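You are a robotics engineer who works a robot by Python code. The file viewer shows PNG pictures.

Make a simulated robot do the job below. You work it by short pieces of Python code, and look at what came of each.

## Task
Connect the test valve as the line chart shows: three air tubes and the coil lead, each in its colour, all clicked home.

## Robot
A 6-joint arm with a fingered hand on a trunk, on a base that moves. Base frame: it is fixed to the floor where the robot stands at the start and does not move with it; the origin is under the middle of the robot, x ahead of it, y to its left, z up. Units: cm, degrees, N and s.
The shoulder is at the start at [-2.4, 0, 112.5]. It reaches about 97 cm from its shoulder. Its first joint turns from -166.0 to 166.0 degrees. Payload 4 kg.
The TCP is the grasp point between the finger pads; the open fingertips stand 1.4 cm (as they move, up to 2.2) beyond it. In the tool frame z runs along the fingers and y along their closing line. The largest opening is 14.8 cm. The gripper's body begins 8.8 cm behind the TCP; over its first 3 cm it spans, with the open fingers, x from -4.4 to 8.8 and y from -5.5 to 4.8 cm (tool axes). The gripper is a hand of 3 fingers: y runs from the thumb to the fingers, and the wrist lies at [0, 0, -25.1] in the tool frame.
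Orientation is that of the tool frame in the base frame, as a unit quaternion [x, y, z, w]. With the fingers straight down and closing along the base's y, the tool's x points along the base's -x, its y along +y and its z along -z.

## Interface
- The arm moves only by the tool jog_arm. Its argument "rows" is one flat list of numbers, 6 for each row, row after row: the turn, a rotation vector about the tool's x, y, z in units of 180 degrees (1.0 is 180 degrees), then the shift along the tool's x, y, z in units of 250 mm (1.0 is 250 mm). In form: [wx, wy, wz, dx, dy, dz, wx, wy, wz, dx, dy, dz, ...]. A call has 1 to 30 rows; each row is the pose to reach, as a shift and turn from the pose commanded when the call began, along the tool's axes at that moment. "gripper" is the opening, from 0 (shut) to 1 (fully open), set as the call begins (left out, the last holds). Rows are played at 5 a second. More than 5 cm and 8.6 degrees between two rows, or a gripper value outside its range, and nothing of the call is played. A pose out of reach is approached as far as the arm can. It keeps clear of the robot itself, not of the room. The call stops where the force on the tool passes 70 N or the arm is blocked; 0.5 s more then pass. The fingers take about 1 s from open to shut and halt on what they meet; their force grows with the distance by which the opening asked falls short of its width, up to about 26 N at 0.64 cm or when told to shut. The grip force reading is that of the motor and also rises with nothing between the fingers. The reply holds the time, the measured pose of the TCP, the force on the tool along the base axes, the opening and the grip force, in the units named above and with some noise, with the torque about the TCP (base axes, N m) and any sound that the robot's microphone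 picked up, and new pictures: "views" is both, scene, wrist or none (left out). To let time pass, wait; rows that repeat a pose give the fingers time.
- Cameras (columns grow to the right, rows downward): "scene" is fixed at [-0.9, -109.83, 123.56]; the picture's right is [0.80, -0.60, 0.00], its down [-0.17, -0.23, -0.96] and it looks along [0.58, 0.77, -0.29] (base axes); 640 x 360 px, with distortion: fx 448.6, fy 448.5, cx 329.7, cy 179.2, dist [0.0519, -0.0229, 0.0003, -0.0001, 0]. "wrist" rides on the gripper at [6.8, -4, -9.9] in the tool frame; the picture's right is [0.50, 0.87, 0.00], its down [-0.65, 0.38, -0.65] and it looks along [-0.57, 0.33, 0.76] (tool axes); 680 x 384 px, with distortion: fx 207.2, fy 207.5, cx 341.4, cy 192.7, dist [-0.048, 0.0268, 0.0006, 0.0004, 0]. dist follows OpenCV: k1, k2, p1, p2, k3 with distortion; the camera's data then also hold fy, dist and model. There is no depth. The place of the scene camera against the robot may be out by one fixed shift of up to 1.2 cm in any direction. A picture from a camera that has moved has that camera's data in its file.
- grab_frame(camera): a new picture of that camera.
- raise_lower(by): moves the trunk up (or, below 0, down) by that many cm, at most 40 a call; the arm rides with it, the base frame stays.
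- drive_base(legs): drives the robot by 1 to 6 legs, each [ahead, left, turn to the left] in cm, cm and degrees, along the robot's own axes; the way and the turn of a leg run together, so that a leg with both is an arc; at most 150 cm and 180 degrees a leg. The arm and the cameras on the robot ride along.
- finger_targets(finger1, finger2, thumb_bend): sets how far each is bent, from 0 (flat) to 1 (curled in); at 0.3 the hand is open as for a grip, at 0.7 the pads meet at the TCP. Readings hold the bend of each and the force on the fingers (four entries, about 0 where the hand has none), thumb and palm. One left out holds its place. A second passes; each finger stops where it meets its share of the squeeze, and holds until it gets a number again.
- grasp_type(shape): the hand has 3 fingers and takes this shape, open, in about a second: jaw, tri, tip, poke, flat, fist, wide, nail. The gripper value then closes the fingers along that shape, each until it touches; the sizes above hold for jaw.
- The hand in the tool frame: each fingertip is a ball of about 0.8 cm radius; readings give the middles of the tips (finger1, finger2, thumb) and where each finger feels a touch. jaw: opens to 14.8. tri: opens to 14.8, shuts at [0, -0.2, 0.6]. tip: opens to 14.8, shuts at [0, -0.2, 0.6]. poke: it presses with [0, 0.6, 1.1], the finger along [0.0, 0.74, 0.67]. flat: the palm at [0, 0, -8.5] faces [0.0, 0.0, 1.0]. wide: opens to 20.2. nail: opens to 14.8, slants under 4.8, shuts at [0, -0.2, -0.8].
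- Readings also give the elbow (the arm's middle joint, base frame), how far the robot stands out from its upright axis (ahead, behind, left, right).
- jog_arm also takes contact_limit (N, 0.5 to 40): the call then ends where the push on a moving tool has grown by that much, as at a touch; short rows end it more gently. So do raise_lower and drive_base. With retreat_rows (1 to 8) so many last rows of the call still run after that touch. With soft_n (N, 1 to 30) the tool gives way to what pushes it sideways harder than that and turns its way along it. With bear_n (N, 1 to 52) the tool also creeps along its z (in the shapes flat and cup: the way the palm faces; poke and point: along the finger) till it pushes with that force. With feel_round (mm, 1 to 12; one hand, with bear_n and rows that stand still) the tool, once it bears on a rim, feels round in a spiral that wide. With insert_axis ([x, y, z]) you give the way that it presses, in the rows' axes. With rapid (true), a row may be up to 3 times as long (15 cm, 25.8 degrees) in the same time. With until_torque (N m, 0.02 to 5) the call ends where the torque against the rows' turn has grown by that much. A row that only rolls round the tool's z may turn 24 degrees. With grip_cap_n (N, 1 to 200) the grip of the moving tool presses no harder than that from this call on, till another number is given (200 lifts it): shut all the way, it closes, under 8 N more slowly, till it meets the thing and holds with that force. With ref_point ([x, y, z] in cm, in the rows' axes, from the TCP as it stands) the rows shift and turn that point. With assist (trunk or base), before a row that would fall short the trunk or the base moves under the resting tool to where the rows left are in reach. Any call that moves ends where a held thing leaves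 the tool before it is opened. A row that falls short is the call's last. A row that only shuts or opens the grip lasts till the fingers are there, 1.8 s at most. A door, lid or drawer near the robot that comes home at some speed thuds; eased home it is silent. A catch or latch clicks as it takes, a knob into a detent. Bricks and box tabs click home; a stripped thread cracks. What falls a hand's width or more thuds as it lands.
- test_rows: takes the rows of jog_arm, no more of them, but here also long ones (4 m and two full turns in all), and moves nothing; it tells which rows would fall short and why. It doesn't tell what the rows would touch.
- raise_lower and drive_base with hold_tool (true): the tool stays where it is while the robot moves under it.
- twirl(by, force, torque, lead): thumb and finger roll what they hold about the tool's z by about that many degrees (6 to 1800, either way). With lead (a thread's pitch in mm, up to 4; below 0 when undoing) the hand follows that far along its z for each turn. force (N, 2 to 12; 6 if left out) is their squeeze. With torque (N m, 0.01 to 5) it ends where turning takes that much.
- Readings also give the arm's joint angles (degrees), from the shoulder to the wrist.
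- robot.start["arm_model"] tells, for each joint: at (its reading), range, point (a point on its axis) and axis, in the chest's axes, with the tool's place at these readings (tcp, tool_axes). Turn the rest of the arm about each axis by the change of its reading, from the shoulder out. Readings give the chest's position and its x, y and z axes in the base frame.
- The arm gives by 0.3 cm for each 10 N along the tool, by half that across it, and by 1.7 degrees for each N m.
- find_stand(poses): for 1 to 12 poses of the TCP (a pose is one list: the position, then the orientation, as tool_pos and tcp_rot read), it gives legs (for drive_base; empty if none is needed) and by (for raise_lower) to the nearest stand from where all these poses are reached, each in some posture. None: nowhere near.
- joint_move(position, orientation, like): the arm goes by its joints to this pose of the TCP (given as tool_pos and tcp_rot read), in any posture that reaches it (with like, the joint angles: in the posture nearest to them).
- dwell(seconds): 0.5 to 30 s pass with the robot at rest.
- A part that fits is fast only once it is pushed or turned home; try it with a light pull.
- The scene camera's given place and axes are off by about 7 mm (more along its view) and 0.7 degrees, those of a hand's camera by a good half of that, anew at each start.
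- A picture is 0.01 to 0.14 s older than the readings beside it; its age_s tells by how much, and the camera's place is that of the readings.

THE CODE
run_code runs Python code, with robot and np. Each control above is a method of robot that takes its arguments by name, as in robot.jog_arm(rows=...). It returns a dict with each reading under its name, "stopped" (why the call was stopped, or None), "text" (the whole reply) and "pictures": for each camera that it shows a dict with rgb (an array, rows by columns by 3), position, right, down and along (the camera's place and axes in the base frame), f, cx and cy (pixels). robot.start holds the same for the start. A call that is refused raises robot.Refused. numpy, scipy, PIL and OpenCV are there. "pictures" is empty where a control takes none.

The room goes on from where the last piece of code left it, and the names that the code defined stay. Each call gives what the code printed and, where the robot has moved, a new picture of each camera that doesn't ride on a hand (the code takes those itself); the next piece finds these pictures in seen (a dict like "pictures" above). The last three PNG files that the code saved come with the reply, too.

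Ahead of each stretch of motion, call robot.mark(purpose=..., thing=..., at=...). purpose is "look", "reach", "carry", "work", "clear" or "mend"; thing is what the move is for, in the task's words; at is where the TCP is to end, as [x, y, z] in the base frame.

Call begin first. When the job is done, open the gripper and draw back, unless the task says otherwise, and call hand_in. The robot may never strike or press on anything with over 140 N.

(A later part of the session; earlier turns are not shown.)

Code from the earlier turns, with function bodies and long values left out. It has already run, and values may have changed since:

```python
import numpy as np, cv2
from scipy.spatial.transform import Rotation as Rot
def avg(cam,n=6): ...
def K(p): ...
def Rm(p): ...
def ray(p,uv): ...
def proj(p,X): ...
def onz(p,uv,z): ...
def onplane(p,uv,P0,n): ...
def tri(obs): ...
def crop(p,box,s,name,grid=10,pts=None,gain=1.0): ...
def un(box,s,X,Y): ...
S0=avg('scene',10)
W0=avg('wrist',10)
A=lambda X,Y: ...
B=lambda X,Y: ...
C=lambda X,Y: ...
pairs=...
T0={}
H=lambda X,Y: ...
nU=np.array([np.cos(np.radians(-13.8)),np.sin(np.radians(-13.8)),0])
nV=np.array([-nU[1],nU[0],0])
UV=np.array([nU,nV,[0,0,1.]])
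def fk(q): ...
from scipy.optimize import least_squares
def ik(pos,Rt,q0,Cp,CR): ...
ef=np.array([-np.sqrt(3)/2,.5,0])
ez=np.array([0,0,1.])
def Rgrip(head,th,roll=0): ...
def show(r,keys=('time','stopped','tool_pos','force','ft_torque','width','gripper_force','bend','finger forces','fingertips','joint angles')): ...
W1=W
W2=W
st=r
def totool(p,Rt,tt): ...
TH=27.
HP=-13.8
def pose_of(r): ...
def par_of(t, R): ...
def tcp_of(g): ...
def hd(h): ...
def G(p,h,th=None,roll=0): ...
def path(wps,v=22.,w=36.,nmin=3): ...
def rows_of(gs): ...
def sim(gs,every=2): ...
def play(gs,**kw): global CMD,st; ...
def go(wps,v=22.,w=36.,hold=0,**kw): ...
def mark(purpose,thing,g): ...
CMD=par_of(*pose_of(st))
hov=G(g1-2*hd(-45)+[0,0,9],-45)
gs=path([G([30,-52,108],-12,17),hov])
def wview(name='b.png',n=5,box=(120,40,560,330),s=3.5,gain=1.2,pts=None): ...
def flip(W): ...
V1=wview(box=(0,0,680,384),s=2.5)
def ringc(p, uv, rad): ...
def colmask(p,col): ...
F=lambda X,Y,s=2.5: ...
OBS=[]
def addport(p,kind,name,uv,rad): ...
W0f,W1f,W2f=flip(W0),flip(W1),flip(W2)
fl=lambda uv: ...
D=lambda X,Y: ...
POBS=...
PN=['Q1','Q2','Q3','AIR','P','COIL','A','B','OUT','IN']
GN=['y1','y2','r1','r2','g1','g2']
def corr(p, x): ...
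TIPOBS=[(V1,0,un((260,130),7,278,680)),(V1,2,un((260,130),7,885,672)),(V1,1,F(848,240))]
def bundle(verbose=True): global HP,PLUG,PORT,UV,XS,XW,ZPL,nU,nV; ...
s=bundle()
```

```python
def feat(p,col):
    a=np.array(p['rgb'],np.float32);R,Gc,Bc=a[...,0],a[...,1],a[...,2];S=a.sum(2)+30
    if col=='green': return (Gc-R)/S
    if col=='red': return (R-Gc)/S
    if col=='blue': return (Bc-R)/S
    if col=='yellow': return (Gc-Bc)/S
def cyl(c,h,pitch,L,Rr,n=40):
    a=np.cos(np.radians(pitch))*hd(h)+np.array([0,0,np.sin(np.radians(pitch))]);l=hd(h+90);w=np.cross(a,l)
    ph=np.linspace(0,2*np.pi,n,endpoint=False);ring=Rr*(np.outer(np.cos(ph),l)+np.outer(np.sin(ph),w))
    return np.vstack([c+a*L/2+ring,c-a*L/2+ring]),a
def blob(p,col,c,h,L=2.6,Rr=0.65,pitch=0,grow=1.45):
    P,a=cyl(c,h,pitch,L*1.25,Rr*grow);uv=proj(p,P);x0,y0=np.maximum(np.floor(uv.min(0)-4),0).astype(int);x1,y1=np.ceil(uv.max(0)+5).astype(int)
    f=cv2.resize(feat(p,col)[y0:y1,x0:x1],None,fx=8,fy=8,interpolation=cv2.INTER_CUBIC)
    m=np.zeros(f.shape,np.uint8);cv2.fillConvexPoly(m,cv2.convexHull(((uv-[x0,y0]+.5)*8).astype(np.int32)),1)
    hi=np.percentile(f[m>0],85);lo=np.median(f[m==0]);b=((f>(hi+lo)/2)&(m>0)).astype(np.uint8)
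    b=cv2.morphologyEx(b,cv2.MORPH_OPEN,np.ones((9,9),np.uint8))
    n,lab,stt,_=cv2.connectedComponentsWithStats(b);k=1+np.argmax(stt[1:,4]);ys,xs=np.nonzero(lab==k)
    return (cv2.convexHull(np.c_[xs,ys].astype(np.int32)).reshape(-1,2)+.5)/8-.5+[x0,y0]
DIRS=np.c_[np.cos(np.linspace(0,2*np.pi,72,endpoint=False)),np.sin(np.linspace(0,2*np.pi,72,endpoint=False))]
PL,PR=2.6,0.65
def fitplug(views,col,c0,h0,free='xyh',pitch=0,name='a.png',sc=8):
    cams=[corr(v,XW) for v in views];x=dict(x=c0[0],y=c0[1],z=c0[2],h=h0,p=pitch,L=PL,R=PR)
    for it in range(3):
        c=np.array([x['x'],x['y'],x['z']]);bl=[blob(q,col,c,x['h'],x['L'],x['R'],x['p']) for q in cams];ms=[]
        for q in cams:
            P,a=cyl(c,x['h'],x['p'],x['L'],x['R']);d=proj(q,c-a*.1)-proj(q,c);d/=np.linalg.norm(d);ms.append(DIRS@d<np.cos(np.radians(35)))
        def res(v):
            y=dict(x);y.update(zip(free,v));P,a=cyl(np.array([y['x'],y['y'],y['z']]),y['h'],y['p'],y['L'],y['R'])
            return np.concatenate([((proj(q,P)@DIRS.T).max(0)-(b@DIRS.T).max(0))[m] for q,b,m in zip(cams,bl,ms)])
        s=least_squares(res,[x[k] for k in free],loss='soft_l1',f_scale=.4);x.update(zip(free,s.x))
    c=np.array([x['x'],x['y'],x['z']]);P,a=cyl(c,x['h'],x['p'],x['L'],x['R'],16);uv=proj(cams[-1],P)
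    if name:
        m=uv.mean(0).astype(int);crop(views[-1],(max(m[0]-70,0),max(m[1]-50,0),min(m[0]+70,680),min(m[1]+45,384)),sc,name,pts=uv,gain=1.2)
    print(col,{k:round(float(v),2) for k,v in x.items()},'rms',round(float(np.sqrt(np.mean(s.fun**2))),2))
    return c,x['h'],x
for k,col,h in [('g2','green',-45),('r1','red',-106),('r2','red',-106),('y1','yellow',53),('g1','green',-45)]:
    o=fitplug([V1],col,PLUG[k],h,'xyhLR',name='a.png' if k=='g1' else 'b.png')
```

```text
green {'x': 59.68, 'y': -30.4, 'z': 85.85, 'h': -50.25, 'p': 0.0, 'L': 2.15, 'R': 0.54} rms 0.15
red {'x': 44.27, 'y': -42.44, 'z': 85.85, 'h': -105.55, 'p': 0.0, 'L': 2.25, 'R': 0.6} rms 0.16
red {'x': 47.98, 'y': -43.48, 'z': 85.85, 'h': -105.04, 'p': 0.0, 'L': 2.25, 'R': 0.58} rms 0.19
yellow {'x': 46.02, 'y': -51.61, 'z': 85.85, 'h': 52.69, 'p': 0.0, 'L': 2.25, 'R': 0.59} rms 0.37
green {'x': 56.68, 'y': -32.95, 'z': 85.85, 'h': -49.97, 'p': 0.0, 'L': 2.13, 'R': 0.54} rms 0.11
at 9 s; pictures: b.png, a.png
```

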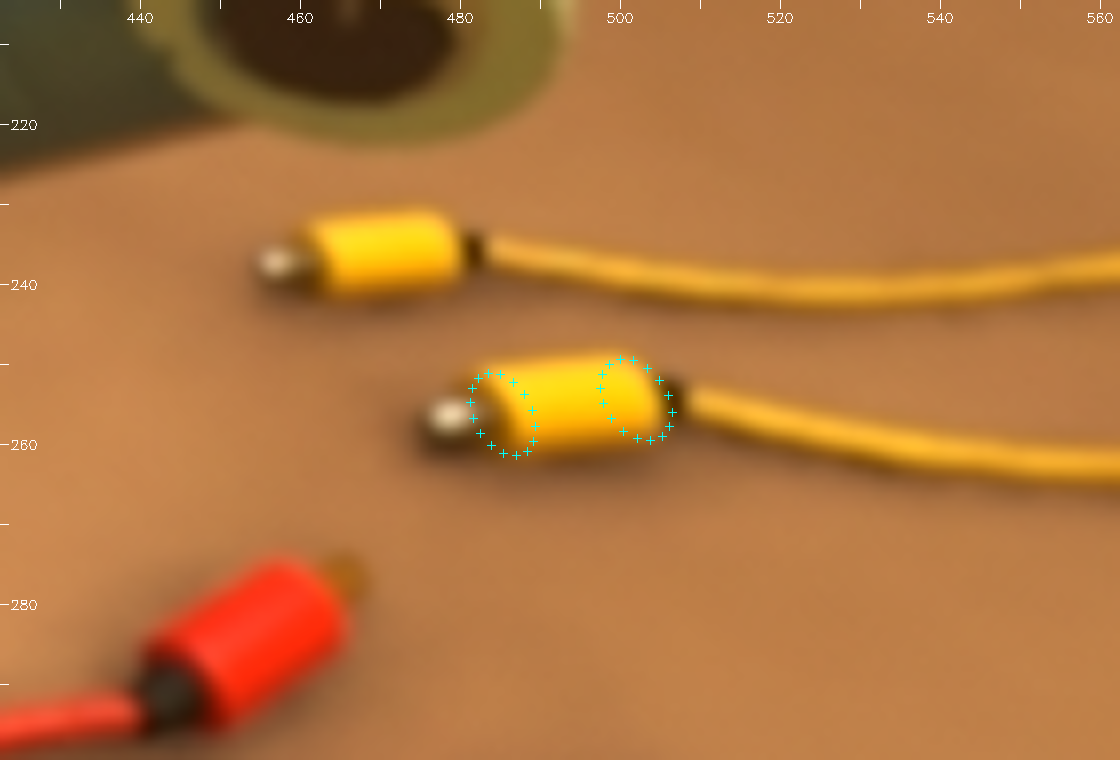

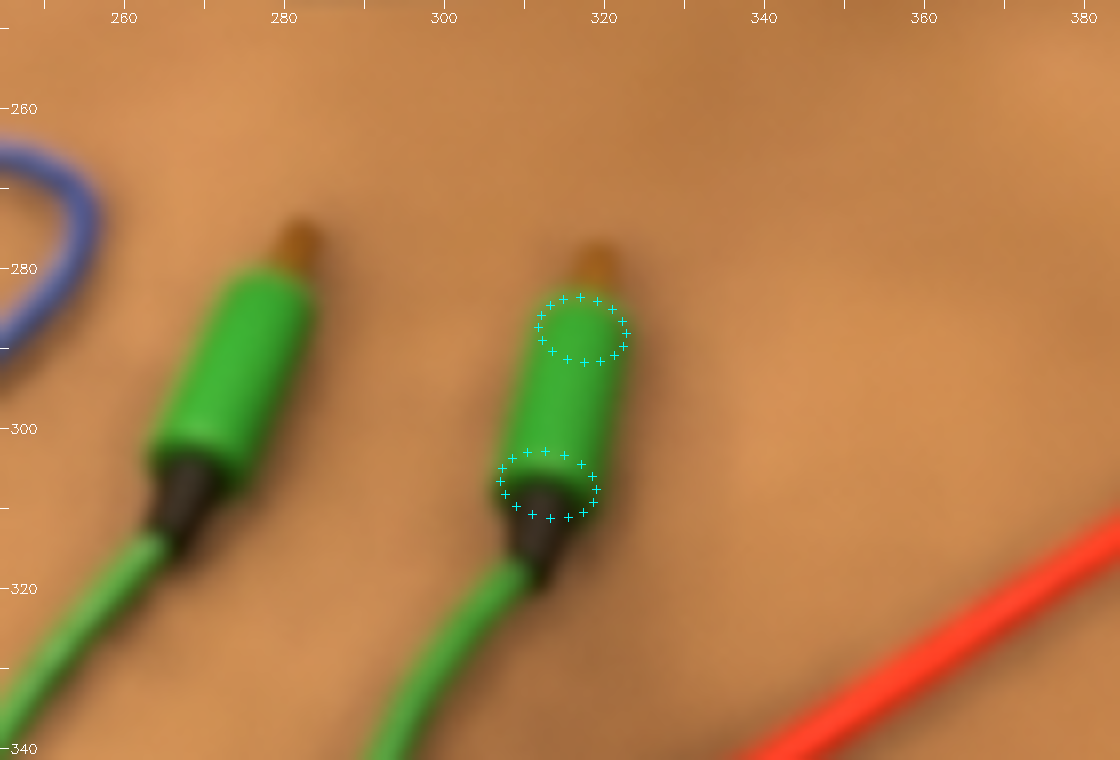

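```python
PL,PR=2.22,0.57
c,h,_=fitplug([V1],'green',PLUG['g1'],-50,'xyh',name=None)
old=tcp_of(CMD);PIN=-0.8*ef+0.6*ez;CMD=par_of(*old)
tgt=G(c-0.25*hd(h)+[0,0,0.25],h)
mark('reach','green air tube',tgt)
r=robot.finger_targets(finger1=0.632,thumb_bend=0.632);show(r)
near=tgt.copy();near[2]+=2.2
r=go([near],v=12)
V2=wview(name='b.png')
print(st['fingertips'])
```

```text
green {'x': 56.65, 'y': -32.91, 'z': 85.85, 'h': -49.44, 'p': 0.0, 'L': 2.22, 'R': 0.57} rms 0.54
time: 10.1 | stopped: None | tool_pos: [53.52, -33.08, 96.74] | force: [0.2, 0.2, -0.3] | ft_torque: [0.04, 0.0, -0.02] | width: 2.16 | gripper_force: 0.0 | bend: [0.63, 0.0, 0.63] | finger forces: [0.0, 0.0, 0.0, 0.0, 0.0, 0.1] | fingertips: [[1.8, 1.11, 0.61], [-9.76, 5.61, -1.4], [0.0, -2.13, 0.58]] | joint angles: [-24.5, 25.0, 0.0, 106.4, -47.8, 35.1, 33.5]
{'mean force': [-0.13, -0.19, -0.04]}
cmd [ 56.49 -32.72  88.3  -49.44  27.     0.  ] meas [ 56.61 -32.8   88.55 -49.32  26.86  -0.  ]
time: 11.8 | stopped: None | force: [-0.1, 1.0, -0.3] | ft_torque: [-0.03, 0.0, 0.01] | finger forces: [0.1, 0.1, 0.1, 0.1, 0.1, 0.1] | fingertips: [[1.8, 1.11, 0.61], [-9.76, 5.61, -1.4], [0.0, -2.13, 0.58]] | joint angles: [-23.7, 37.1, 0.0, 98.3, -51.3, 33.9, 41.5]
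{"joints allow a turn about the tool's z of": [130.0, -210.0]}
[[1.8, 1.11, 0.61], [-9.76, 5.61, -1.4], [0.0, -2.13, 0.58]]
at 12 s; pictures: scene, b.png
```

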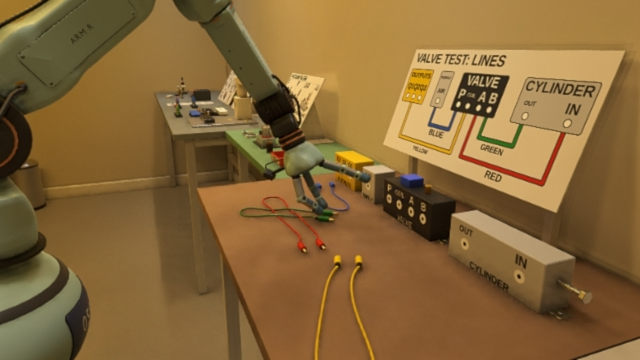

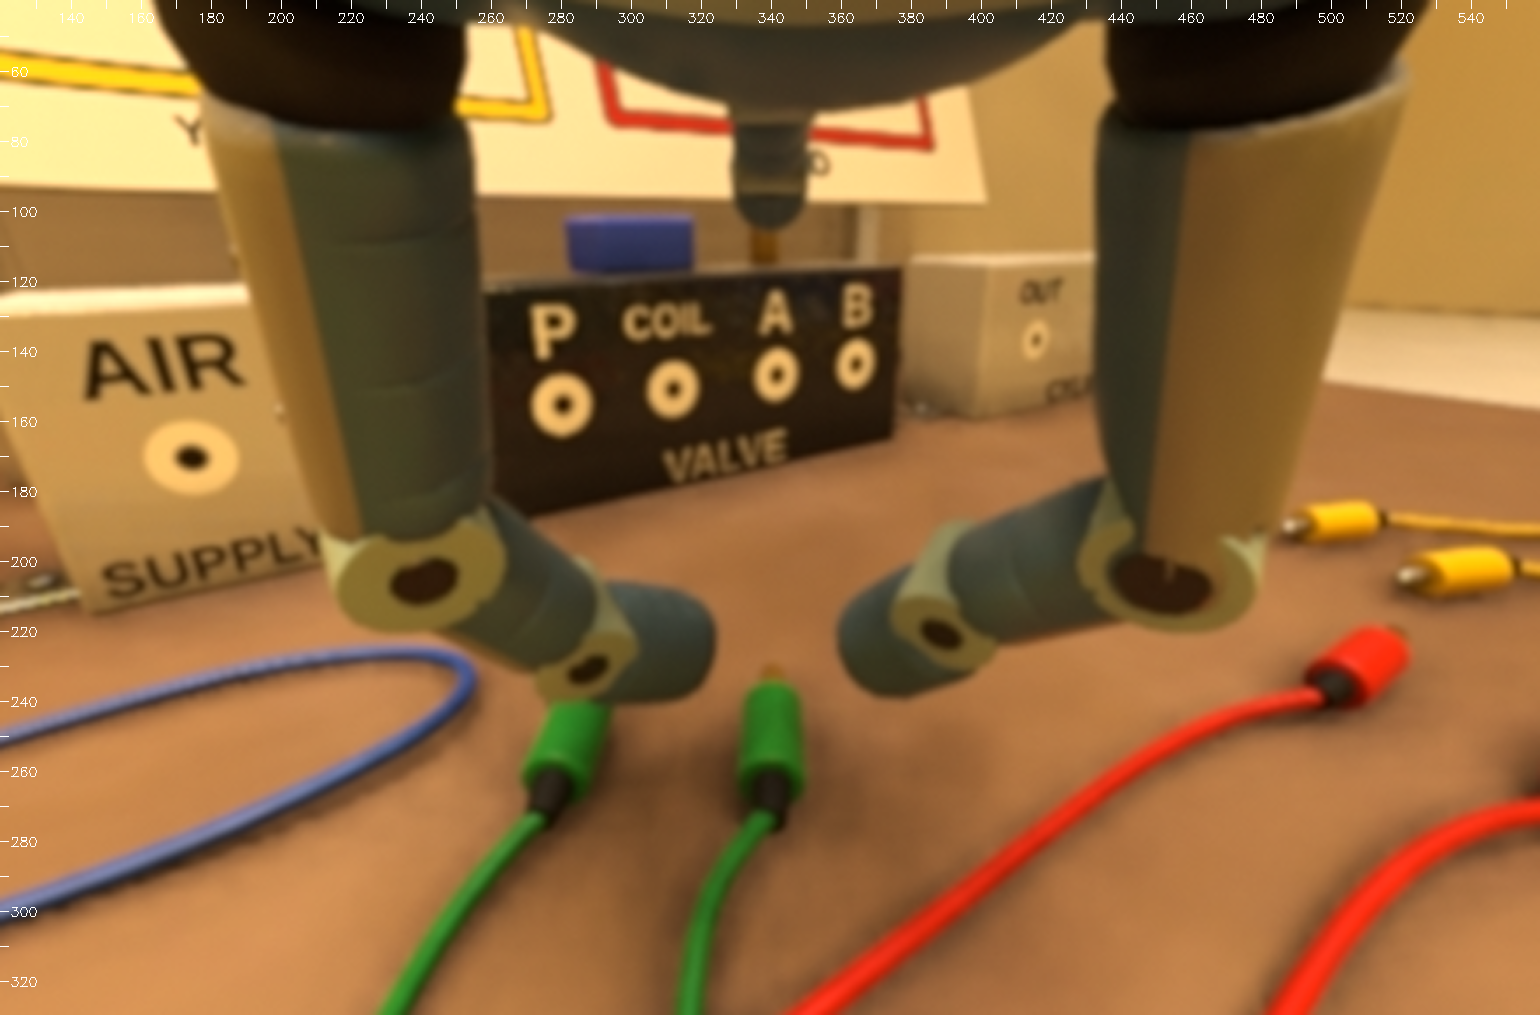

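```python
def addview(V,names):
    q=corr(V,XW)
    for k in names:
        uv=proj(q,PORT[k]);rad=0.8*207/np.linalg.norm(PORT[k]-q['position'])
        c=addport(V,'w',k,uv,rad);print(k,(c-uv).round(2),end='; ')
    print()
addview(V2,['AIR','P','COIL','A','B','OUT'])
E=lambda X,Y:un((120,40),3.5,X,Y)
TIPOBS+=[(V2,0,E(662,646)),(V2,2,E(893,638)),(V2,1,E(769,195))]
POBS=[o for o in POBS if not (o[0] is V1)]
for k,col,h in [('g1','green',-50),('g2','green',-50),('r2','red',-105),('r1','red',-105),('y1','yellow',53),('y2','yellow',53)]:
    for V in ([V1,V2] if k in('g1','r2','y1','y2') else [V1]):
        c,hh,x=fitplug([V],col,PLUG[k],h,'xyhLR',name=None);POBS.append((V,'w',k,proj(corr(V,XW),c)))
s=bundle()
c,h,x=fitplug([V1,V2],'green',PLUG['g1'],-50,'xyzhLR')
print(proj(corr(V2,XW),V2['pose'][0]+V2['tips']@V2['pose'][1].T),[o[2] for o in TIPOBS[3:]])
print(totool(V2,V2['pose'][1],V2['pose'][0])['position'],totool(V1,V1['pose'][1],V1['pose'][0])['position'])
```

```text
AIR [-0.42 -0.16]; P [-0.05 -0.22]; COIL [-0.08 -0.2 ]; A [-0.02 -0.21]; B [ 0.14 -0.21]; OUT [ 0.59 -0.3 ]; 
green {'x': 56.68, 'y': -32.95, 'z': 85.85, 'h': -49.97, 'p': 0.0, 'L': 2.13, 'R': 0.54} rms 0.11
green {'x': 56.62, 'y': -32.75, 'z': 85.85, 'h': -50.33, 'p': 0.0, 'L': 2.25, 'R': 0.55} rms 0.17
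green {'x': 59.68, 'y': -30.4, 'z': 85.85, 'h': -50.25, 'p': 0.0, 'L': 2.15, 'R': 0.54} rms 0.15
red {'x': 47.98, 'y': -43.48, 'z': 85.85, 'h': -105.04, 'p': 0.0, 'L': 2.25, 'R': 0.58} rms 0.19
red {'x': 48.22, 'y': -42.86, 'z': 85.85, 'h': -108.97, 'p': 0.0, 'L': 3.23, 'R': 0.56} rms 0.93
red {'x': 44.27, 'y': -42.44, 'z': 85.85, 'h': -105.55, 'p': 0.0, 'L': 2.25, 'R': 0.6} rms 0.16
yellow {'x': 46.02, 'y': -51.61, 'z': 85.85, 'h': 52.69, 'p': 0.0, 'L': 2.25, 'R': 0.59} rms 0.37
yellow {'x': 45.59, 'y': -51.44, 'z': 85.85, 'h': 40.94, 'p': 0.0, 'L': 3.09, 'R': 0.58} rms 0.89
yellow {'x': 49.08, 'y': -53.96, 'z': 85.85, 'h': 53.83, 'p': 0.0, 'L': 2.29, 'R': 0.58} rms 0.34
yellow {'x': 49.08, 'y': -53.67, 'z': 85.85, 'h': 53.4, 'p': 0.0, 'L': 2.14, 'R': 0.57} rms 0.46
scene [ 0.83  0.13 -0.76  0.15  0.25 -0.31] [0.28 0.27 0.25 0.12 0.17 0.21]
wrist [-0.16 -0.26 -0.19 -0.22 -0.08  0.27] [0.08 0.05 0.09 0.05 0.11 0.07]
zplug,head,u0,zport [ 85.81 -14.51  79.08  89.2 ] [0.09 0.15 0.14 0.07] rms 1.0812480315236594
Q1 [79.12 -9.91 89.2 ] [79.08 10.23 89.2 ]
Q2 [ 78.12 -13.84  89.2 ] [79.1   6.18 89.2 ]
Q3 [ 77.11 -17.64  89.19] [79.07  2.24 89.19]
AIR [ 74.38 -28.26  89.2 ] [79.08 -8.72 89.2 ]
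P [ 71.62 -38.9   89.2 ] [ 79.08 -19.72  89.2 ]
COIL [ 70.49 -43.26  89.19] [ 79.08 -24.22  89.19]
A [ 69.24 -48.11  89.2 ] [ 79.08 -29.23  89.2 ]
B [ 68.12 -52.46  89.2 ] [ 79.09 -33.71  89.2 ]
OUT [ 64.73 -65.5   89.2 ] [ 79.07 -47.19  89.2 ]
IN [ 61.5  -78.04  89.2 ] [ 79.09 -60.14  89.2 ]
y1 [ 45.93 -51.54  85.81] [ 57.38 -38.39  85.81]
y2 [ 49.13 -53.95  85.81] [ 61.08 -39.92  85.81]
r1 [ 44.29 -42.51  85.81] [ 53.52 -30.05  85.81]
r2 [ 48.14 -43.42  85.81] [ 57.48 -29.97  85.81]
g1 [ 56.76 -32.92  85.81] [ 63.2  -17.65  85.81]
g2 [ 59.79 -30.44  85.81] [ 65.51 -14.49  85.81]
green {'x': 56.95, 'y': -33.09, 'z': 85.56, 'h': -50.14, 'p': 0.0, 'L': 2.23, 'R': 0.57} rms 0.33
[[311.38 219.89]
 [339.81  96.54]
 [371.29 220.18]] [array([308.64, 224.07]), array([374.64, 221.79]), array([339.21,  95.21])]
[ 7.   -3.97 -9.99] [ 6.91 -3.92 -9.97]
at 12 s; pictures: a.png
```

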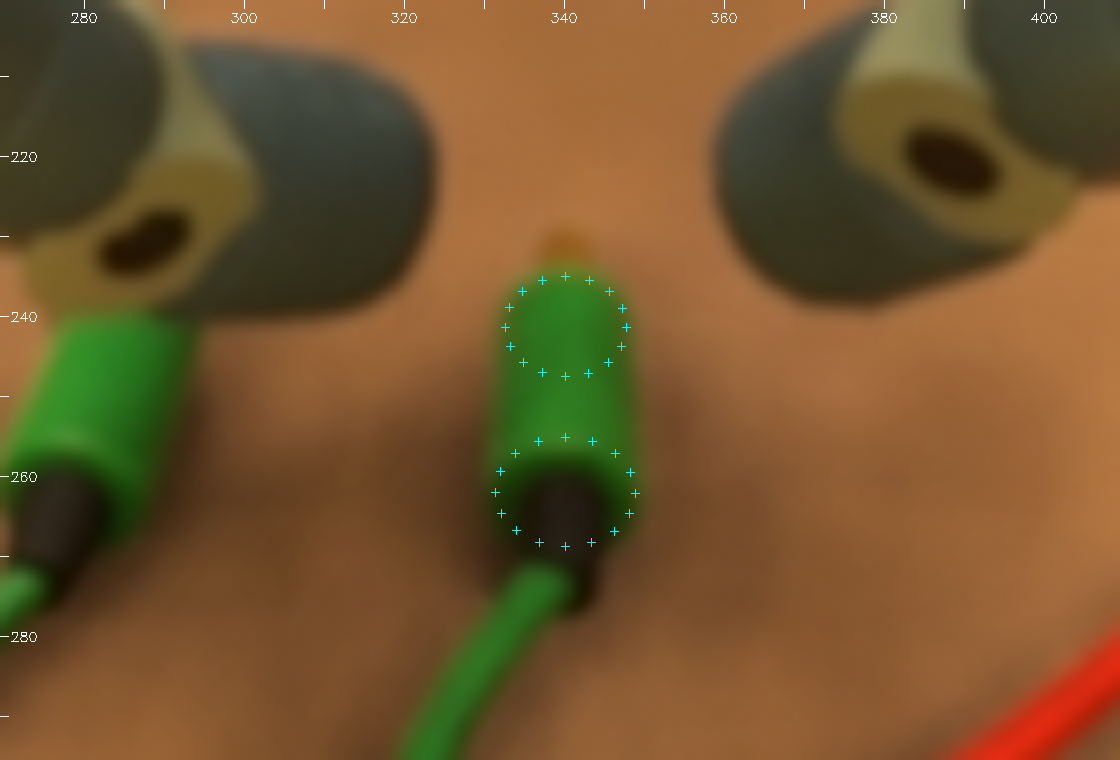

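```python
POBS=[o for o in POBS if not (o[0] is V2 and o[2] in('r2','y1','y2'))]
tgt=G(np.array([56.85,-33.0,85.6])-0.25*hd(-50),-50)
mid=tgt.copy();mid[2]=87.2
gs=path([mid,tgt],v=2.5)
r=play(gs,contact_limit=3)
print(r['text'])
V3=wview(name='b.png',box=(240,130,440,300),s=7)
```

```text
cmd [ 56.69 -32.81  85.6  -50.    27.     0.  ] meas [ 56.79 -32.92  86.18 -49.86  26.69  -0.15]
time: 14.0 | stopped: stopped in row 9: the force on the tool changed by as much as was asked; the commanded pose now lies on the row's line, as far along as the tool got | force: [-0.8, 1.6, 2.8] | ft_torque: [0.0, 0.02, -0.04] | finger forces: [0.0, 0.0, 0.1, 0.1, 3.4, 0.1] | fingertips: [[1.82, 1.04, 0.55], [-9.76, 5.61, -1.4], [-0.05, -1.98, 0.72]] | joint angles: [-23.3, 40.1, 0.0, 97.2, -53.4, 32.8, 44.1]
{'touch': [None, None, [0.42, -2.16, 1.55]], "joints allow a turn about the tool's z of": [120.0, -210.0], 'stopped in row 9': "the force on the tool changed by as much as was asked; the commanded pose now lies on the row's line, as far along as the tool got"}
time: 14.0
tool_pos: [57.08, -33.26, 87.08]
tcp_rot: [0.624, 0.746, -0.041, 0.227]
force: [-0.8, 1.6, 2.8]
ft_torque: [0.0, 0.02, -0.04]
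width: 2.01
gripper_force: 2.0
shape: fingers
bend: [0.63, 0.0, 0.64]
finger forces: [0.0, 0.0, 0.1, 0.1, 3.4, 0.1]
fingertips: [[1.82, 1.04, 0.55], [-9.76, 5.61, -1.4], [-0.05, -1.98, 0.72]]
touch: [-, -, [0.42, -2.16, 1.55]]
joint angles: [-23.3, 40.1, 0.0, 97.2, -53.4, 32.8, 44.1]
elbow: [27.4, -29.66, 135.2]
joints allow a turn about the tool's z of: [120.0, -210.0]
trunk travel left (down, up): [-27.5, 4.2]
robot x, y, heading: [-0.03, -34.2, -13.6]
stands out: [64.5, 27.8, 35.7, 26.0]
chest position: [-5.46, -32.89, 112.91]
chest axes: [[0.9633, -0.2338, -0.1319], [0.2359, 0.9718, 0.0], [0.1282, -0.0311, 0.9913]]
stopped in row 9: the force on the tool changed by as much as was asked; the commanded pose now lies on the row's line, as far along as the tool got
at 14 s; pictures: scene, b.png
```

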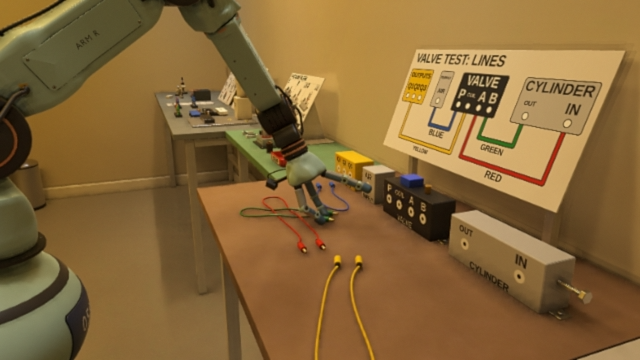

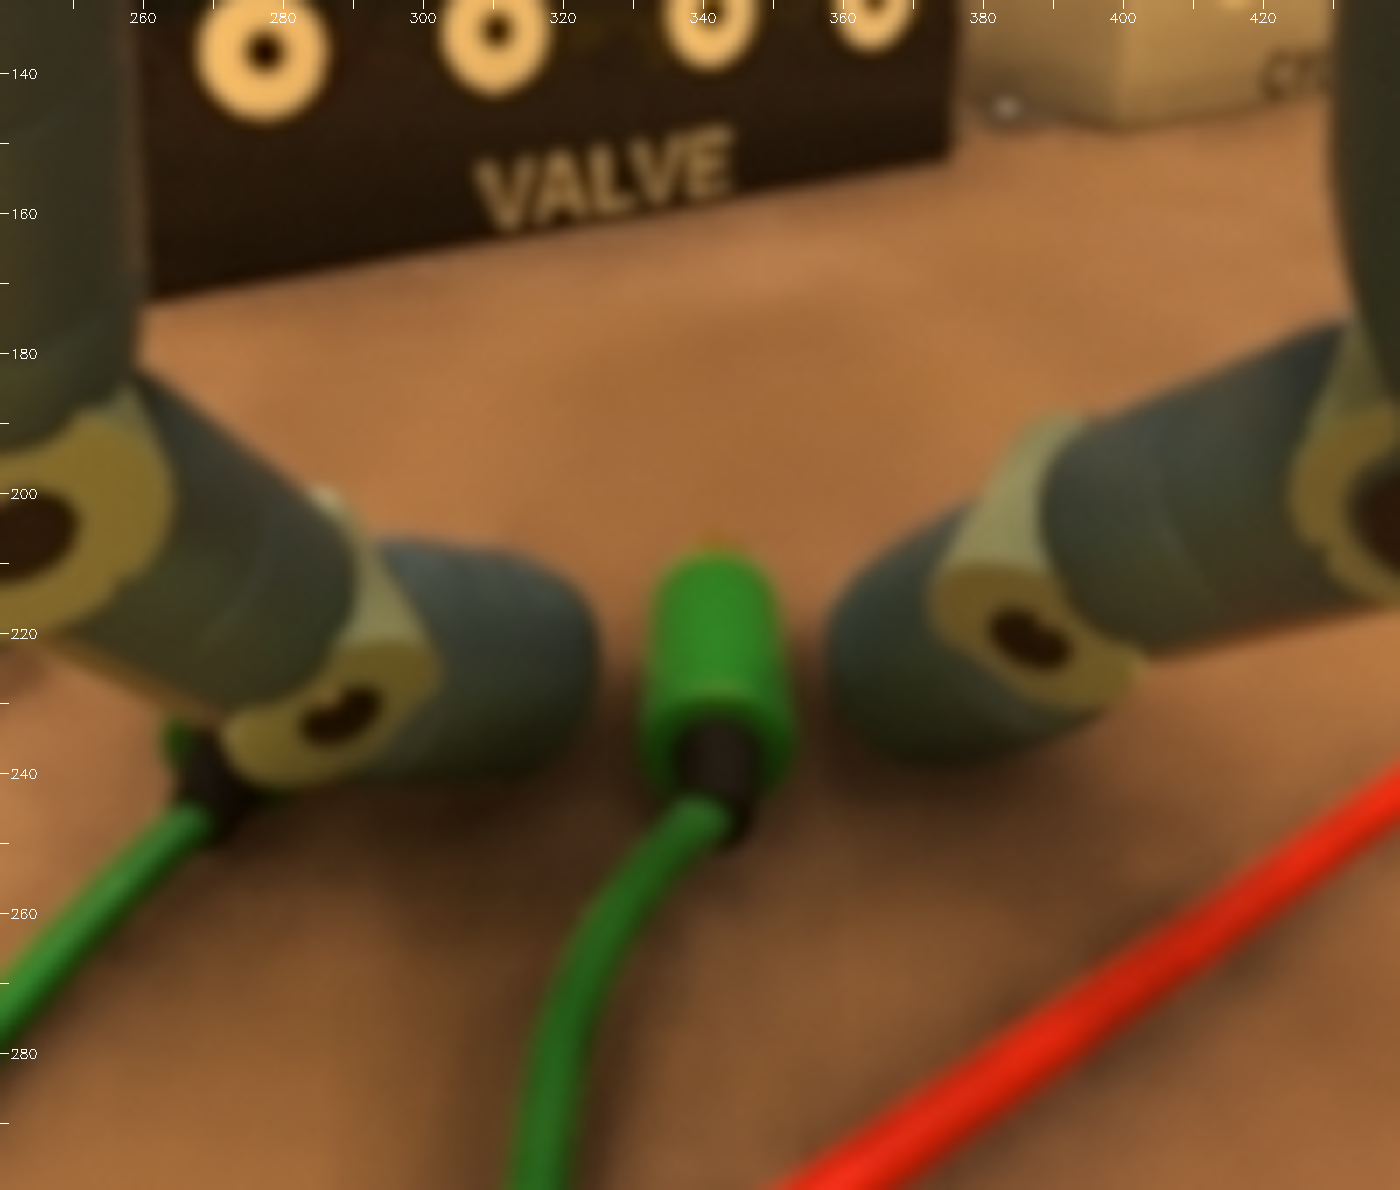

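```python
MOUNT=np.array([6.9,-3.92,-10.0])
CAMR=np.mean([np.array([q['right'],q['down'],q['along']])@q['pose'][1] for q in (V1,V2,V3)],0)
u_,s_,vt_=np.linalg.svd(CAMR);CAMR=u_@vt_
def vpose(V):
    R=Rm(V)@CAMR;return V['position']-R@MOUNT,R
for V in (V1,V2,V3): print(par_of(*vpose(V)),par_of(*V['pose']))
t,R=vpose(V3)
print('touch',t+R@np.array(st['touch'][2]),'tips',t+V3['tips']@R.T)
c,h,x=fitplug([V1,V2,V3],'green',np.array([56.9,-33.05,85.6]),-50,'xyzhLR')
g=par_of(t,R);print('plug rel pinch',(c-g[:3])@hd(g[3]),(c-g[:3])@hd(g[3]+90),c[2]-g[2])
c,h,x=fitplug([V3],'green',np.array([56.9,-33.05,85.8]),-50,'xyhLR')
print('plug rel pinch',(c-g[:3])@hd(g[3]),(c-g[:3])@hd(g[3]+90),c[2]-g[2])
```

```text
[ 53.24 -32.74  95.77 -44.96  26.98  -0.3 ] [ 53.24 -32.74  95.8  -45.01  26.96  -0.18]
[ 56.54 -32.73  88.48 -49.41  26.79  -0.04] [ 56.61 -32.8   88.55 -49.32  26.86  -0.  ]
[ 56.91 -33.02  86.23 -49.82  26.73   0.01] [ 56.79 -32.92  86.18 -49.86  26.69  -0.15]
touch [ 55.54 -33.97  85.09] tips [[ 58.13 -31.66  86.16]
 [ 63.26 -40.57  93.44]
 [ 55.53 -34.08  86.06]]
green {'x': 56.86, 'y': -32.99, 'z': 85.68, 'h': -50.72, 'p': 0.0, 'L': 2.21, 'R': 0.59} rms 1.27
plug rel pinch -0.0476017144028921 -0.01566513282252052 -0.5534894259919554
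green {'x': 56.62, 'y': -32.42, 'z': 85.8, 'h': -57.1, 'p': 0.0, 'L': 3.46, 'R': 0.55} rms 1.66
plug rel pinch -0.6390636438395477 0.16703255012069876 -0.4315101745609695
at 14 s; pictures: a.png
```

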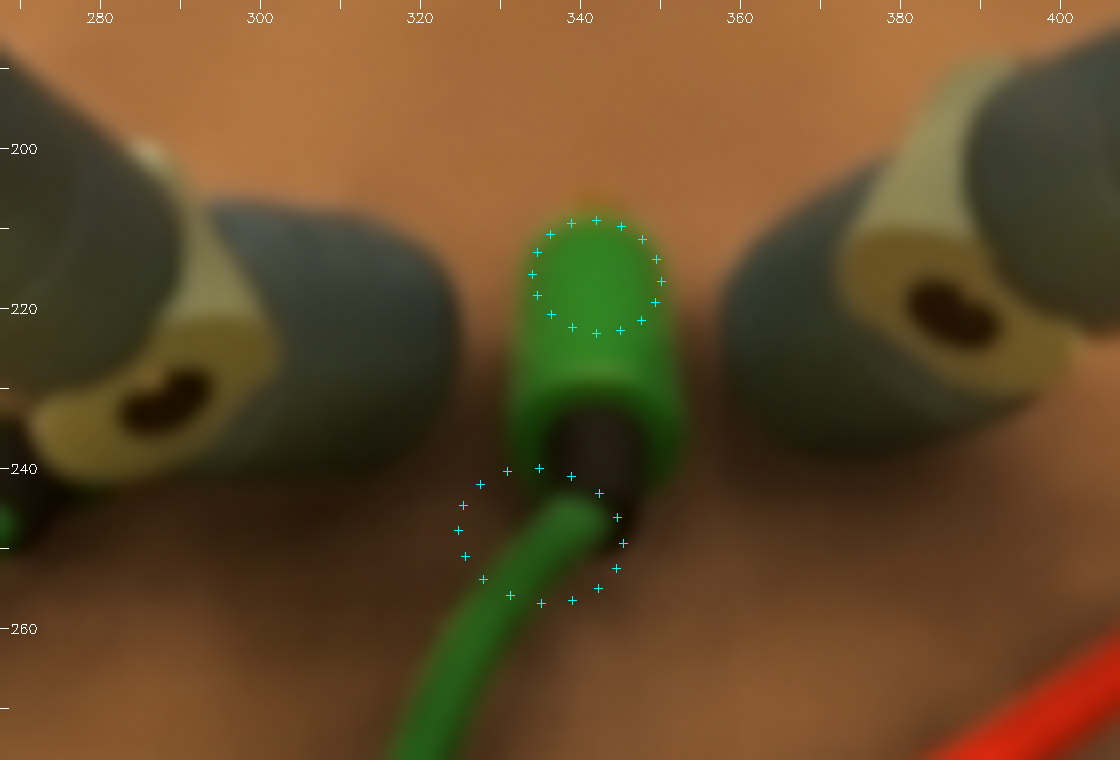

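```python
from scipy.ndimage import map_coordinates as mc, gaussian_filter as gf
def edgefit(views,col,x0,free,name='a.png',skip=40,rng=3.,extra=None,quiet=False):
    cams=[corr(v,XW) for v in views];x=dict(p=0.,L=PL,R=PR);x.update(x0)
    ims=[gf(np.array(v['rgb'],float),(0.4,0.4,0)) for v in views]
    def model(y,q):
        c=np.array([y['x'],y['y'],y['z']]);P,a=cyl(c,y['h'],y['p'],y['L'],y['R'],60);return proj(q,P),proj(q,c-a*.1)-proj(q,c)
    for it in range(5):
        data=[]
        for q,im in zip(cams,ims):
            uv,d=model(x,q);d/=np.linalg.norm(d);H=cv2.convexHull(uv.astype(np.float32)).reshape(-1,2).astype(float);cen=H.mean(0)
            seg=np.roll(H,-1,0)-H;ln=np.linalg.norm(seg,axis=1);cs=np.r_[0,np.cumsum(ln)];pts=[]
            for s_ in np.linspace(0,cs[-1],60,endpoint=False):
                i=np.searchsorted(cs,s_,side='right')-1;p0=H[i]+seg[i]*(s_-cs[i])/ln[i];n=np.array([seg[i][1],-seg[i][0]])/ln[i]
                if n@(p0-cen)<0:n=-n
                if n@d>np.cos(np.radians(skip)):continue
                rr=rng if it<3 else 2.
                ts=np.arange(-rr-1,rr+1.01,.25);pr=np.stack([mc(im[...,k],[p0[1]+ts*n[1],p0[0]+ts*n[0]],order=1) for k in range(3)],1)
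                f={'green':pr[:,1]-pr[:,0]*.8,'red':pr[:,0]*.7-pr[:,1],'blue':pr[:,2]-pr[:,0]*.5,'yellow':pr[:,1]-pr[:,2]*1.5}[col]
                gr=-gf(np.gradient(f),2.);j=4+np.argmax(gr[4:-4])
                if gr[j]<0.8 or j in(4,len(ts)-5):continue
                w=np.maximum(gr-gr[j]*.6,0)*(np.abs(ts-ts[j])<1.6);pts.append((p0+n*(w@ts/w.sum()),n))
            data.append((np.array([p for p,n in pts]),np.array([n for p,n in pts])))
        def res(v):
            y=dict(x);y.update(zip(free,v));out=[]
            for q,(P,N) in zip(cams,data):
                uv,_=model(y,q);H=cv2.convexHull(uv.astype(np.float32),returnPoints=False).ravel();H=uv[H];seg=np.roll(H,-1,0)-H
                n=np.c_[seg[:,1],-seg[:,0]];n/=np.linalg.norm(n,axis=1)[:,None]+1e-12;n*=np.sign(((H-H.mean(0))*n).sum(1))[:,None]
                out.append((P@n.T-(H*n).sum(1)).max(1))
            if extra: out.append(np.array(extra(y)))
            return np.concatenate(out)
        s=least_squares(res,[x[k] for k in free],loss='soft_l1',f_scale=.3,diff_step=None,x_scale=[1 if k in'hp' else .05 for k in free]);x.update(zip(free,s.x))
    c=np.array([x['x'],x['y'],x['z']]);P,a=cyl(c,x['h'],x['p'],x['L'],x['R'],16);uv=proj(cams[-1],P)
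    if name:
        m=uv.mean(0).astype(int);crop(views[-1],(max(m[0]-60,0),max(m[1]-50,0),min(m[0]+60,680),min(m[1]+40,384)),8,name,pts=uv,gain=1.3)
    if not quiet: print(col,{k:round(float(v),2) for k,v in x.items()},'rms',round(float(np.sqrt(np.mean(s.fun**2))),2),len(s.fun))
    return c,x['h'],x
X0=lambda c,h,**k:dict(x=c[0],y=c[1],z=c[2],h=h,**k)
def rel(c,g): return np.array([(c-g[:3])@hd(g[3]),(c-g[:3])@hd(g[3]+90),c[2]-g[2]])
c,h,x=edgefit([V1,V2,V3],'green',X0([56.86,-32.99,85.68],-50),'xyzhLR')
print(rel(c,g))
c,h,x=edgefit([V3],'green',X0([56.86,-32.99,85.68],-50),'xyhLR',name=None)
print(rel(c,g))
```

```text
green {'p': 0.0, 'L': 2.4, 'R': 0.6, 'x': 56.79, 'y': -32.91, 'z': 85.71, 'h': -50.37} rms 0.44 152
[-0.15 -0.02 -0.52]
green {'p': 0.0, 'L': 2.44, 'R': 0.62, 'x': 56.88, 'y': -33.02, 'z': 85.68, 'h': -50.43} rms 0.3 50
[-0.01 -0.02 -0.55]
at 14 s; pictures: a.png
```

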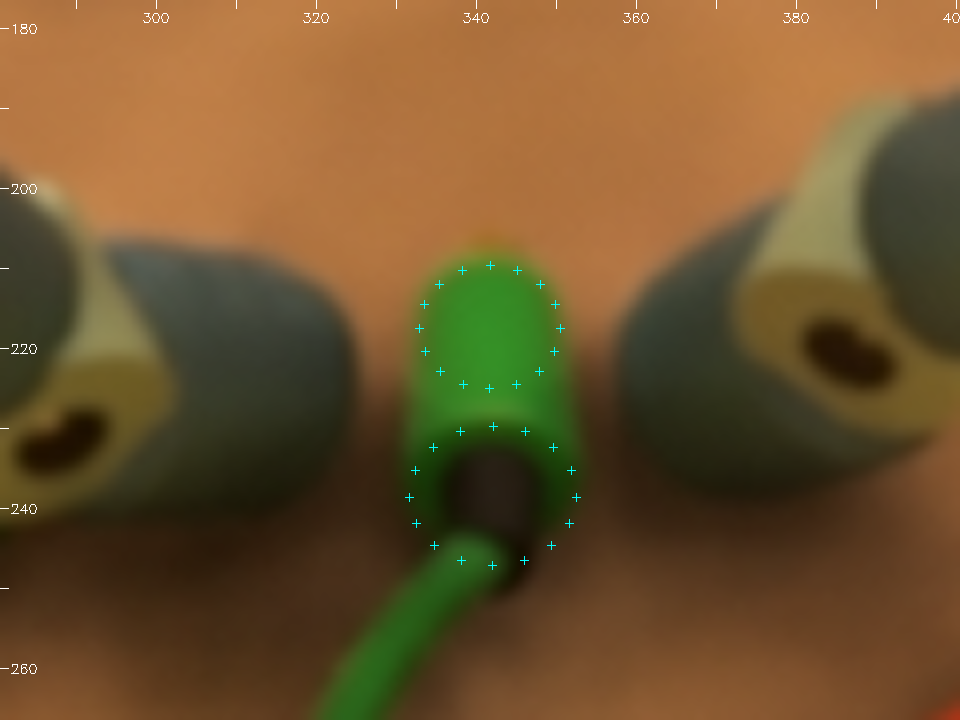

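```python
PL,PR=2.4,0.6;ZT=85.11;ZPL=ZT+PR
CMD=np.r_[g[:3],-50,27,0]
t_=CMD.copy();t_[:3]+=-0.25*hd(-50)+[0,0,-0.1]
r=play([t_])
r=robot.finger_targets(finger1=0.72,thumb_bend=0.72);st=r;print(r['text'])
V4=wview(name='b.png',box=(240,130,440,300),s=7)
g=par_of(*vpose(V4));print(g)
c,h,x=edgefit([V4],'green',X0([56.86,-32.99,ZPL],-50),'xyh');print(rel(c,g))
```

```text
cmd [ 56.75 -32.82  86.13 -50.    27.     0.  ] meas [ 56.68 -32.78  85.99 -49.85  26.9   -0.11]
time: 14.7 | stopped: None | force: [0.2, 0.2, 3.9] | ft_torque: [0.02, 0.07, 0.01] | finger forces: [0.7, 0.0, 0.1, 0.1, 3.7, 0.0] | fingertips: [[1.59, 1.14, 0.68], [-9.76, 5.61, -1.4], [0.0, -2.33, 0.35]] | joint angles: [-23.5, 40.2, 0.0, 97.5, -54.0, 32.6, 44.9]
{'touch': [[1.78, 0.5, 1.47], None, [0.46, -2.38, 1.29]], "joints allow a turn about the tool's z of": [120.0, -220.0]}
time: 15.8
tool_pos: [57.09, -33.27, 87.12]
tcp_rot: [0.624, 0.746, -0.042, 0.228]
force: [-0.2, 0.3, 5.7]
mean force: [-1.16, 0.34, 6.06]
ft_torque: [-0.03, 0.07, -0.01]
width: 0.72
gripper_force: 8.5
shape: fingers
bend: [0.68, 0.0, 0.69]
finger forces: [5.1, 0.0, 0.0, 0.0, 11.3, 0.1]
fingertips: [[0.67, 0.77, 0.68], [-9.76, 5.61, -1.4], [0.05, -1.23, 0.78]]
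touch: [[0.71, 0.29, 0.85], -, [0.32, -1.21, 1.38]]
joint angles: [-23.5, 40.0, 0.0, 97.5, -53.7, 32.8, 44.6]
elbow: [27.09, -29.94, 135.48]
trunk travel left (down, up): [-27.5, 4.2]
robot x, y, heading: [-0.03, -34.2, -13.6]
stands out: [64.3, 27.8, 35.7, 26.0]
chest position: [-5.55, -33.01, 112.96]
chest axes: [[0.9633, -0.2338, -0.1317], [0.2359, 0.9718, 0.0001], [0.128, -0.0312, 0.9913]]
[ 56.77 -32.9   86.2  -49.83  26.75  -0.2 ]
green {'p': 0.0, 'L': 2.4, 'R': 0.6, 'x': 57.28, 'y': -33.24, 'z': 85.71, 'h': -50.74} rms 0.74 31
[ 0.59  0.16 -0.49]
at 16 s; pictures: scene, b.png, a.png
```

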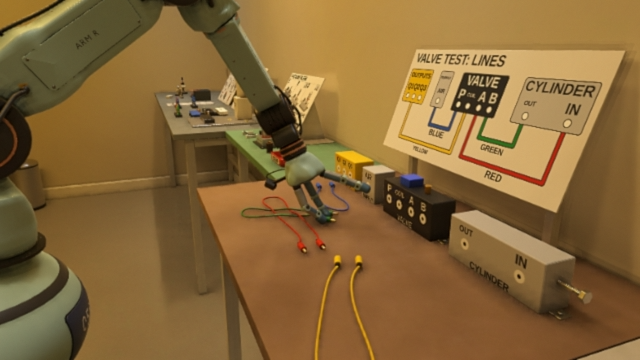

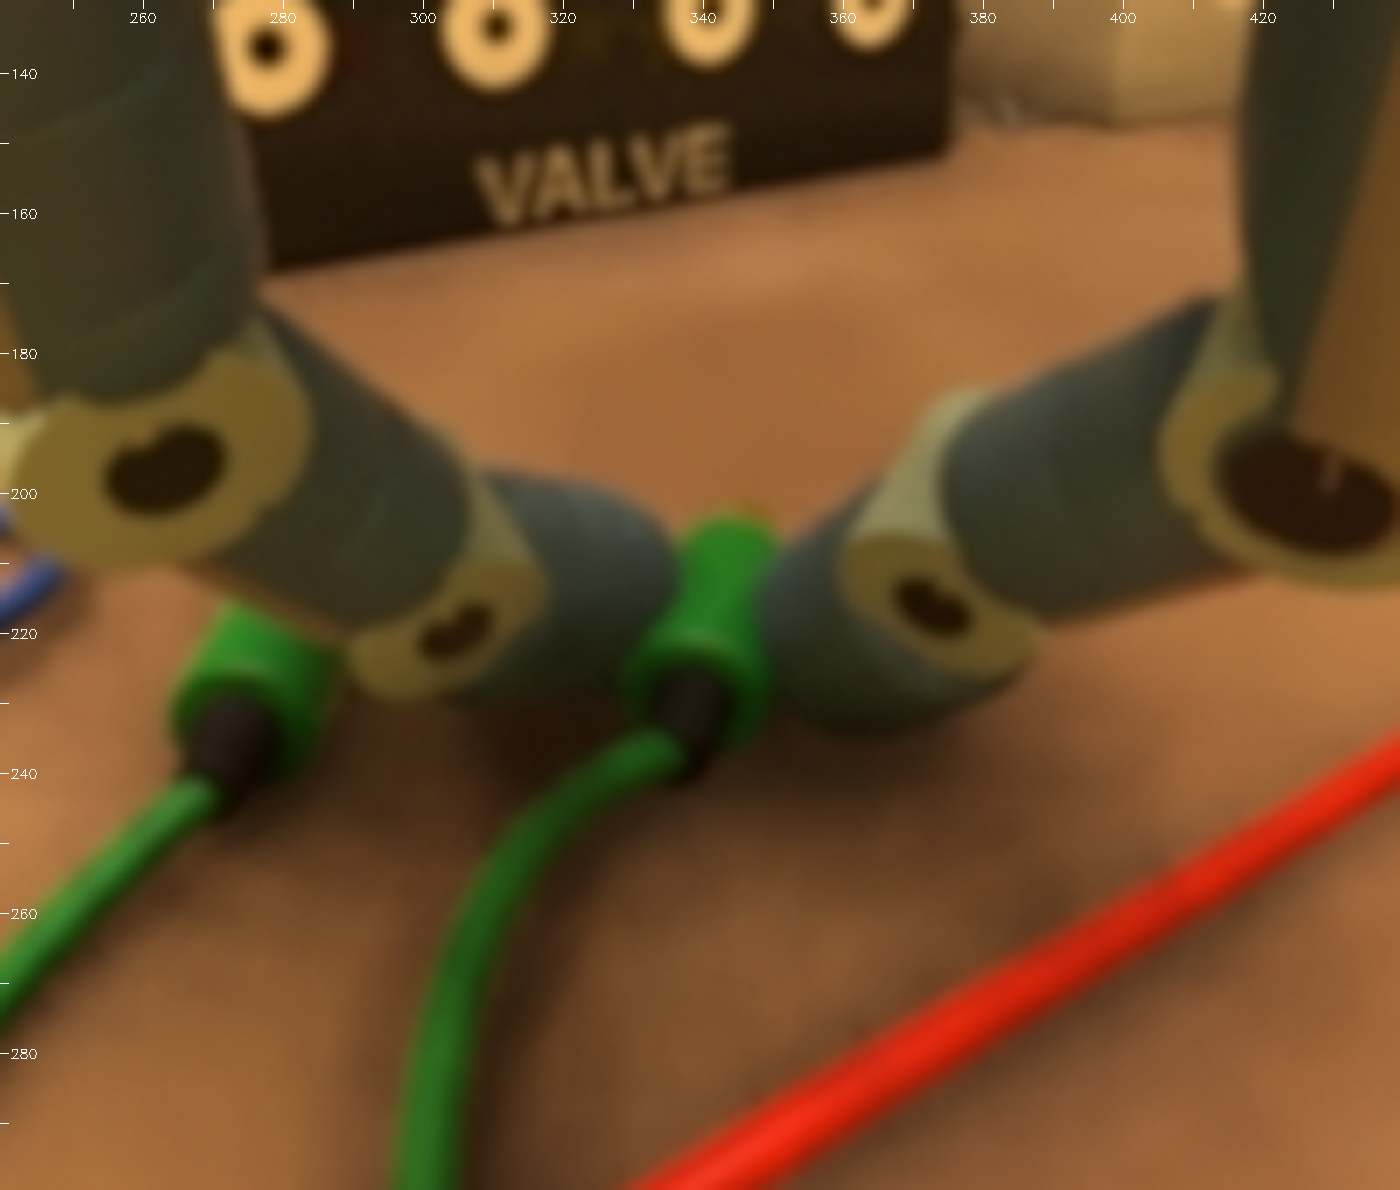

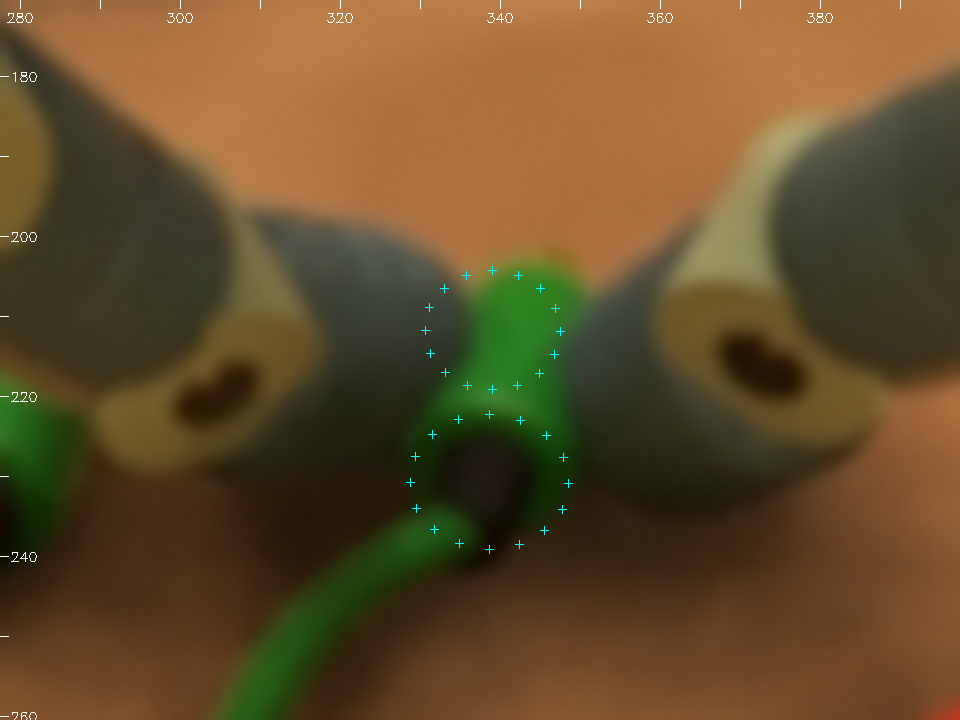

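```python
def tipsg(r):
    T=np.array(r['fingertips']);Gt=Rgrip(0,TH)
    return ((T-PIN)@Gt.T)[[0,2]]
r=robot.dwell(seconds=0.5);st=r;show(r);print(tipsg(r))
V5=wview(name='b.png',box=(270,170,410,260),s=10,gain=1.6)
S=avg('scene',6);crop(S,(280,175,370,235),16,'a.png',gain=1.4)
```

```text
time: 16.5 | stopped: None | tool_pos: [57.07, -33.28, 87.13] | force: [-1.3, -1.0, 7.7] | ft_torque: [-0.04, 0.1, -0.04] | width: 0.78 | gripper_force: 7.5 | bend: [0.68, 0.0, 0.7] | finger forces: [4.7, 0.0, 0.0, 0.0, 9.8, 0.1] | fingertips: [[0.9, 0.83, 0.71], [-9.76, 5.61, -1.4], [0.05, -1.23, 0.78]] | joint angles: [-23.5, 40.0, 0.0, 97.5, -53.7, 32.8, 44.6]
{'mean force': [-0.92, 0.04, 6.29], 'touch': [[0.77, 0.36, 0.89], None, [0.34, -1.22, 1.35]]}
[[ 0.44  1.17  0.1 ]
 [ 0.21 -1.04 -0.1 ]]
at 17 s; pictures: scene, b.png, a.png
```

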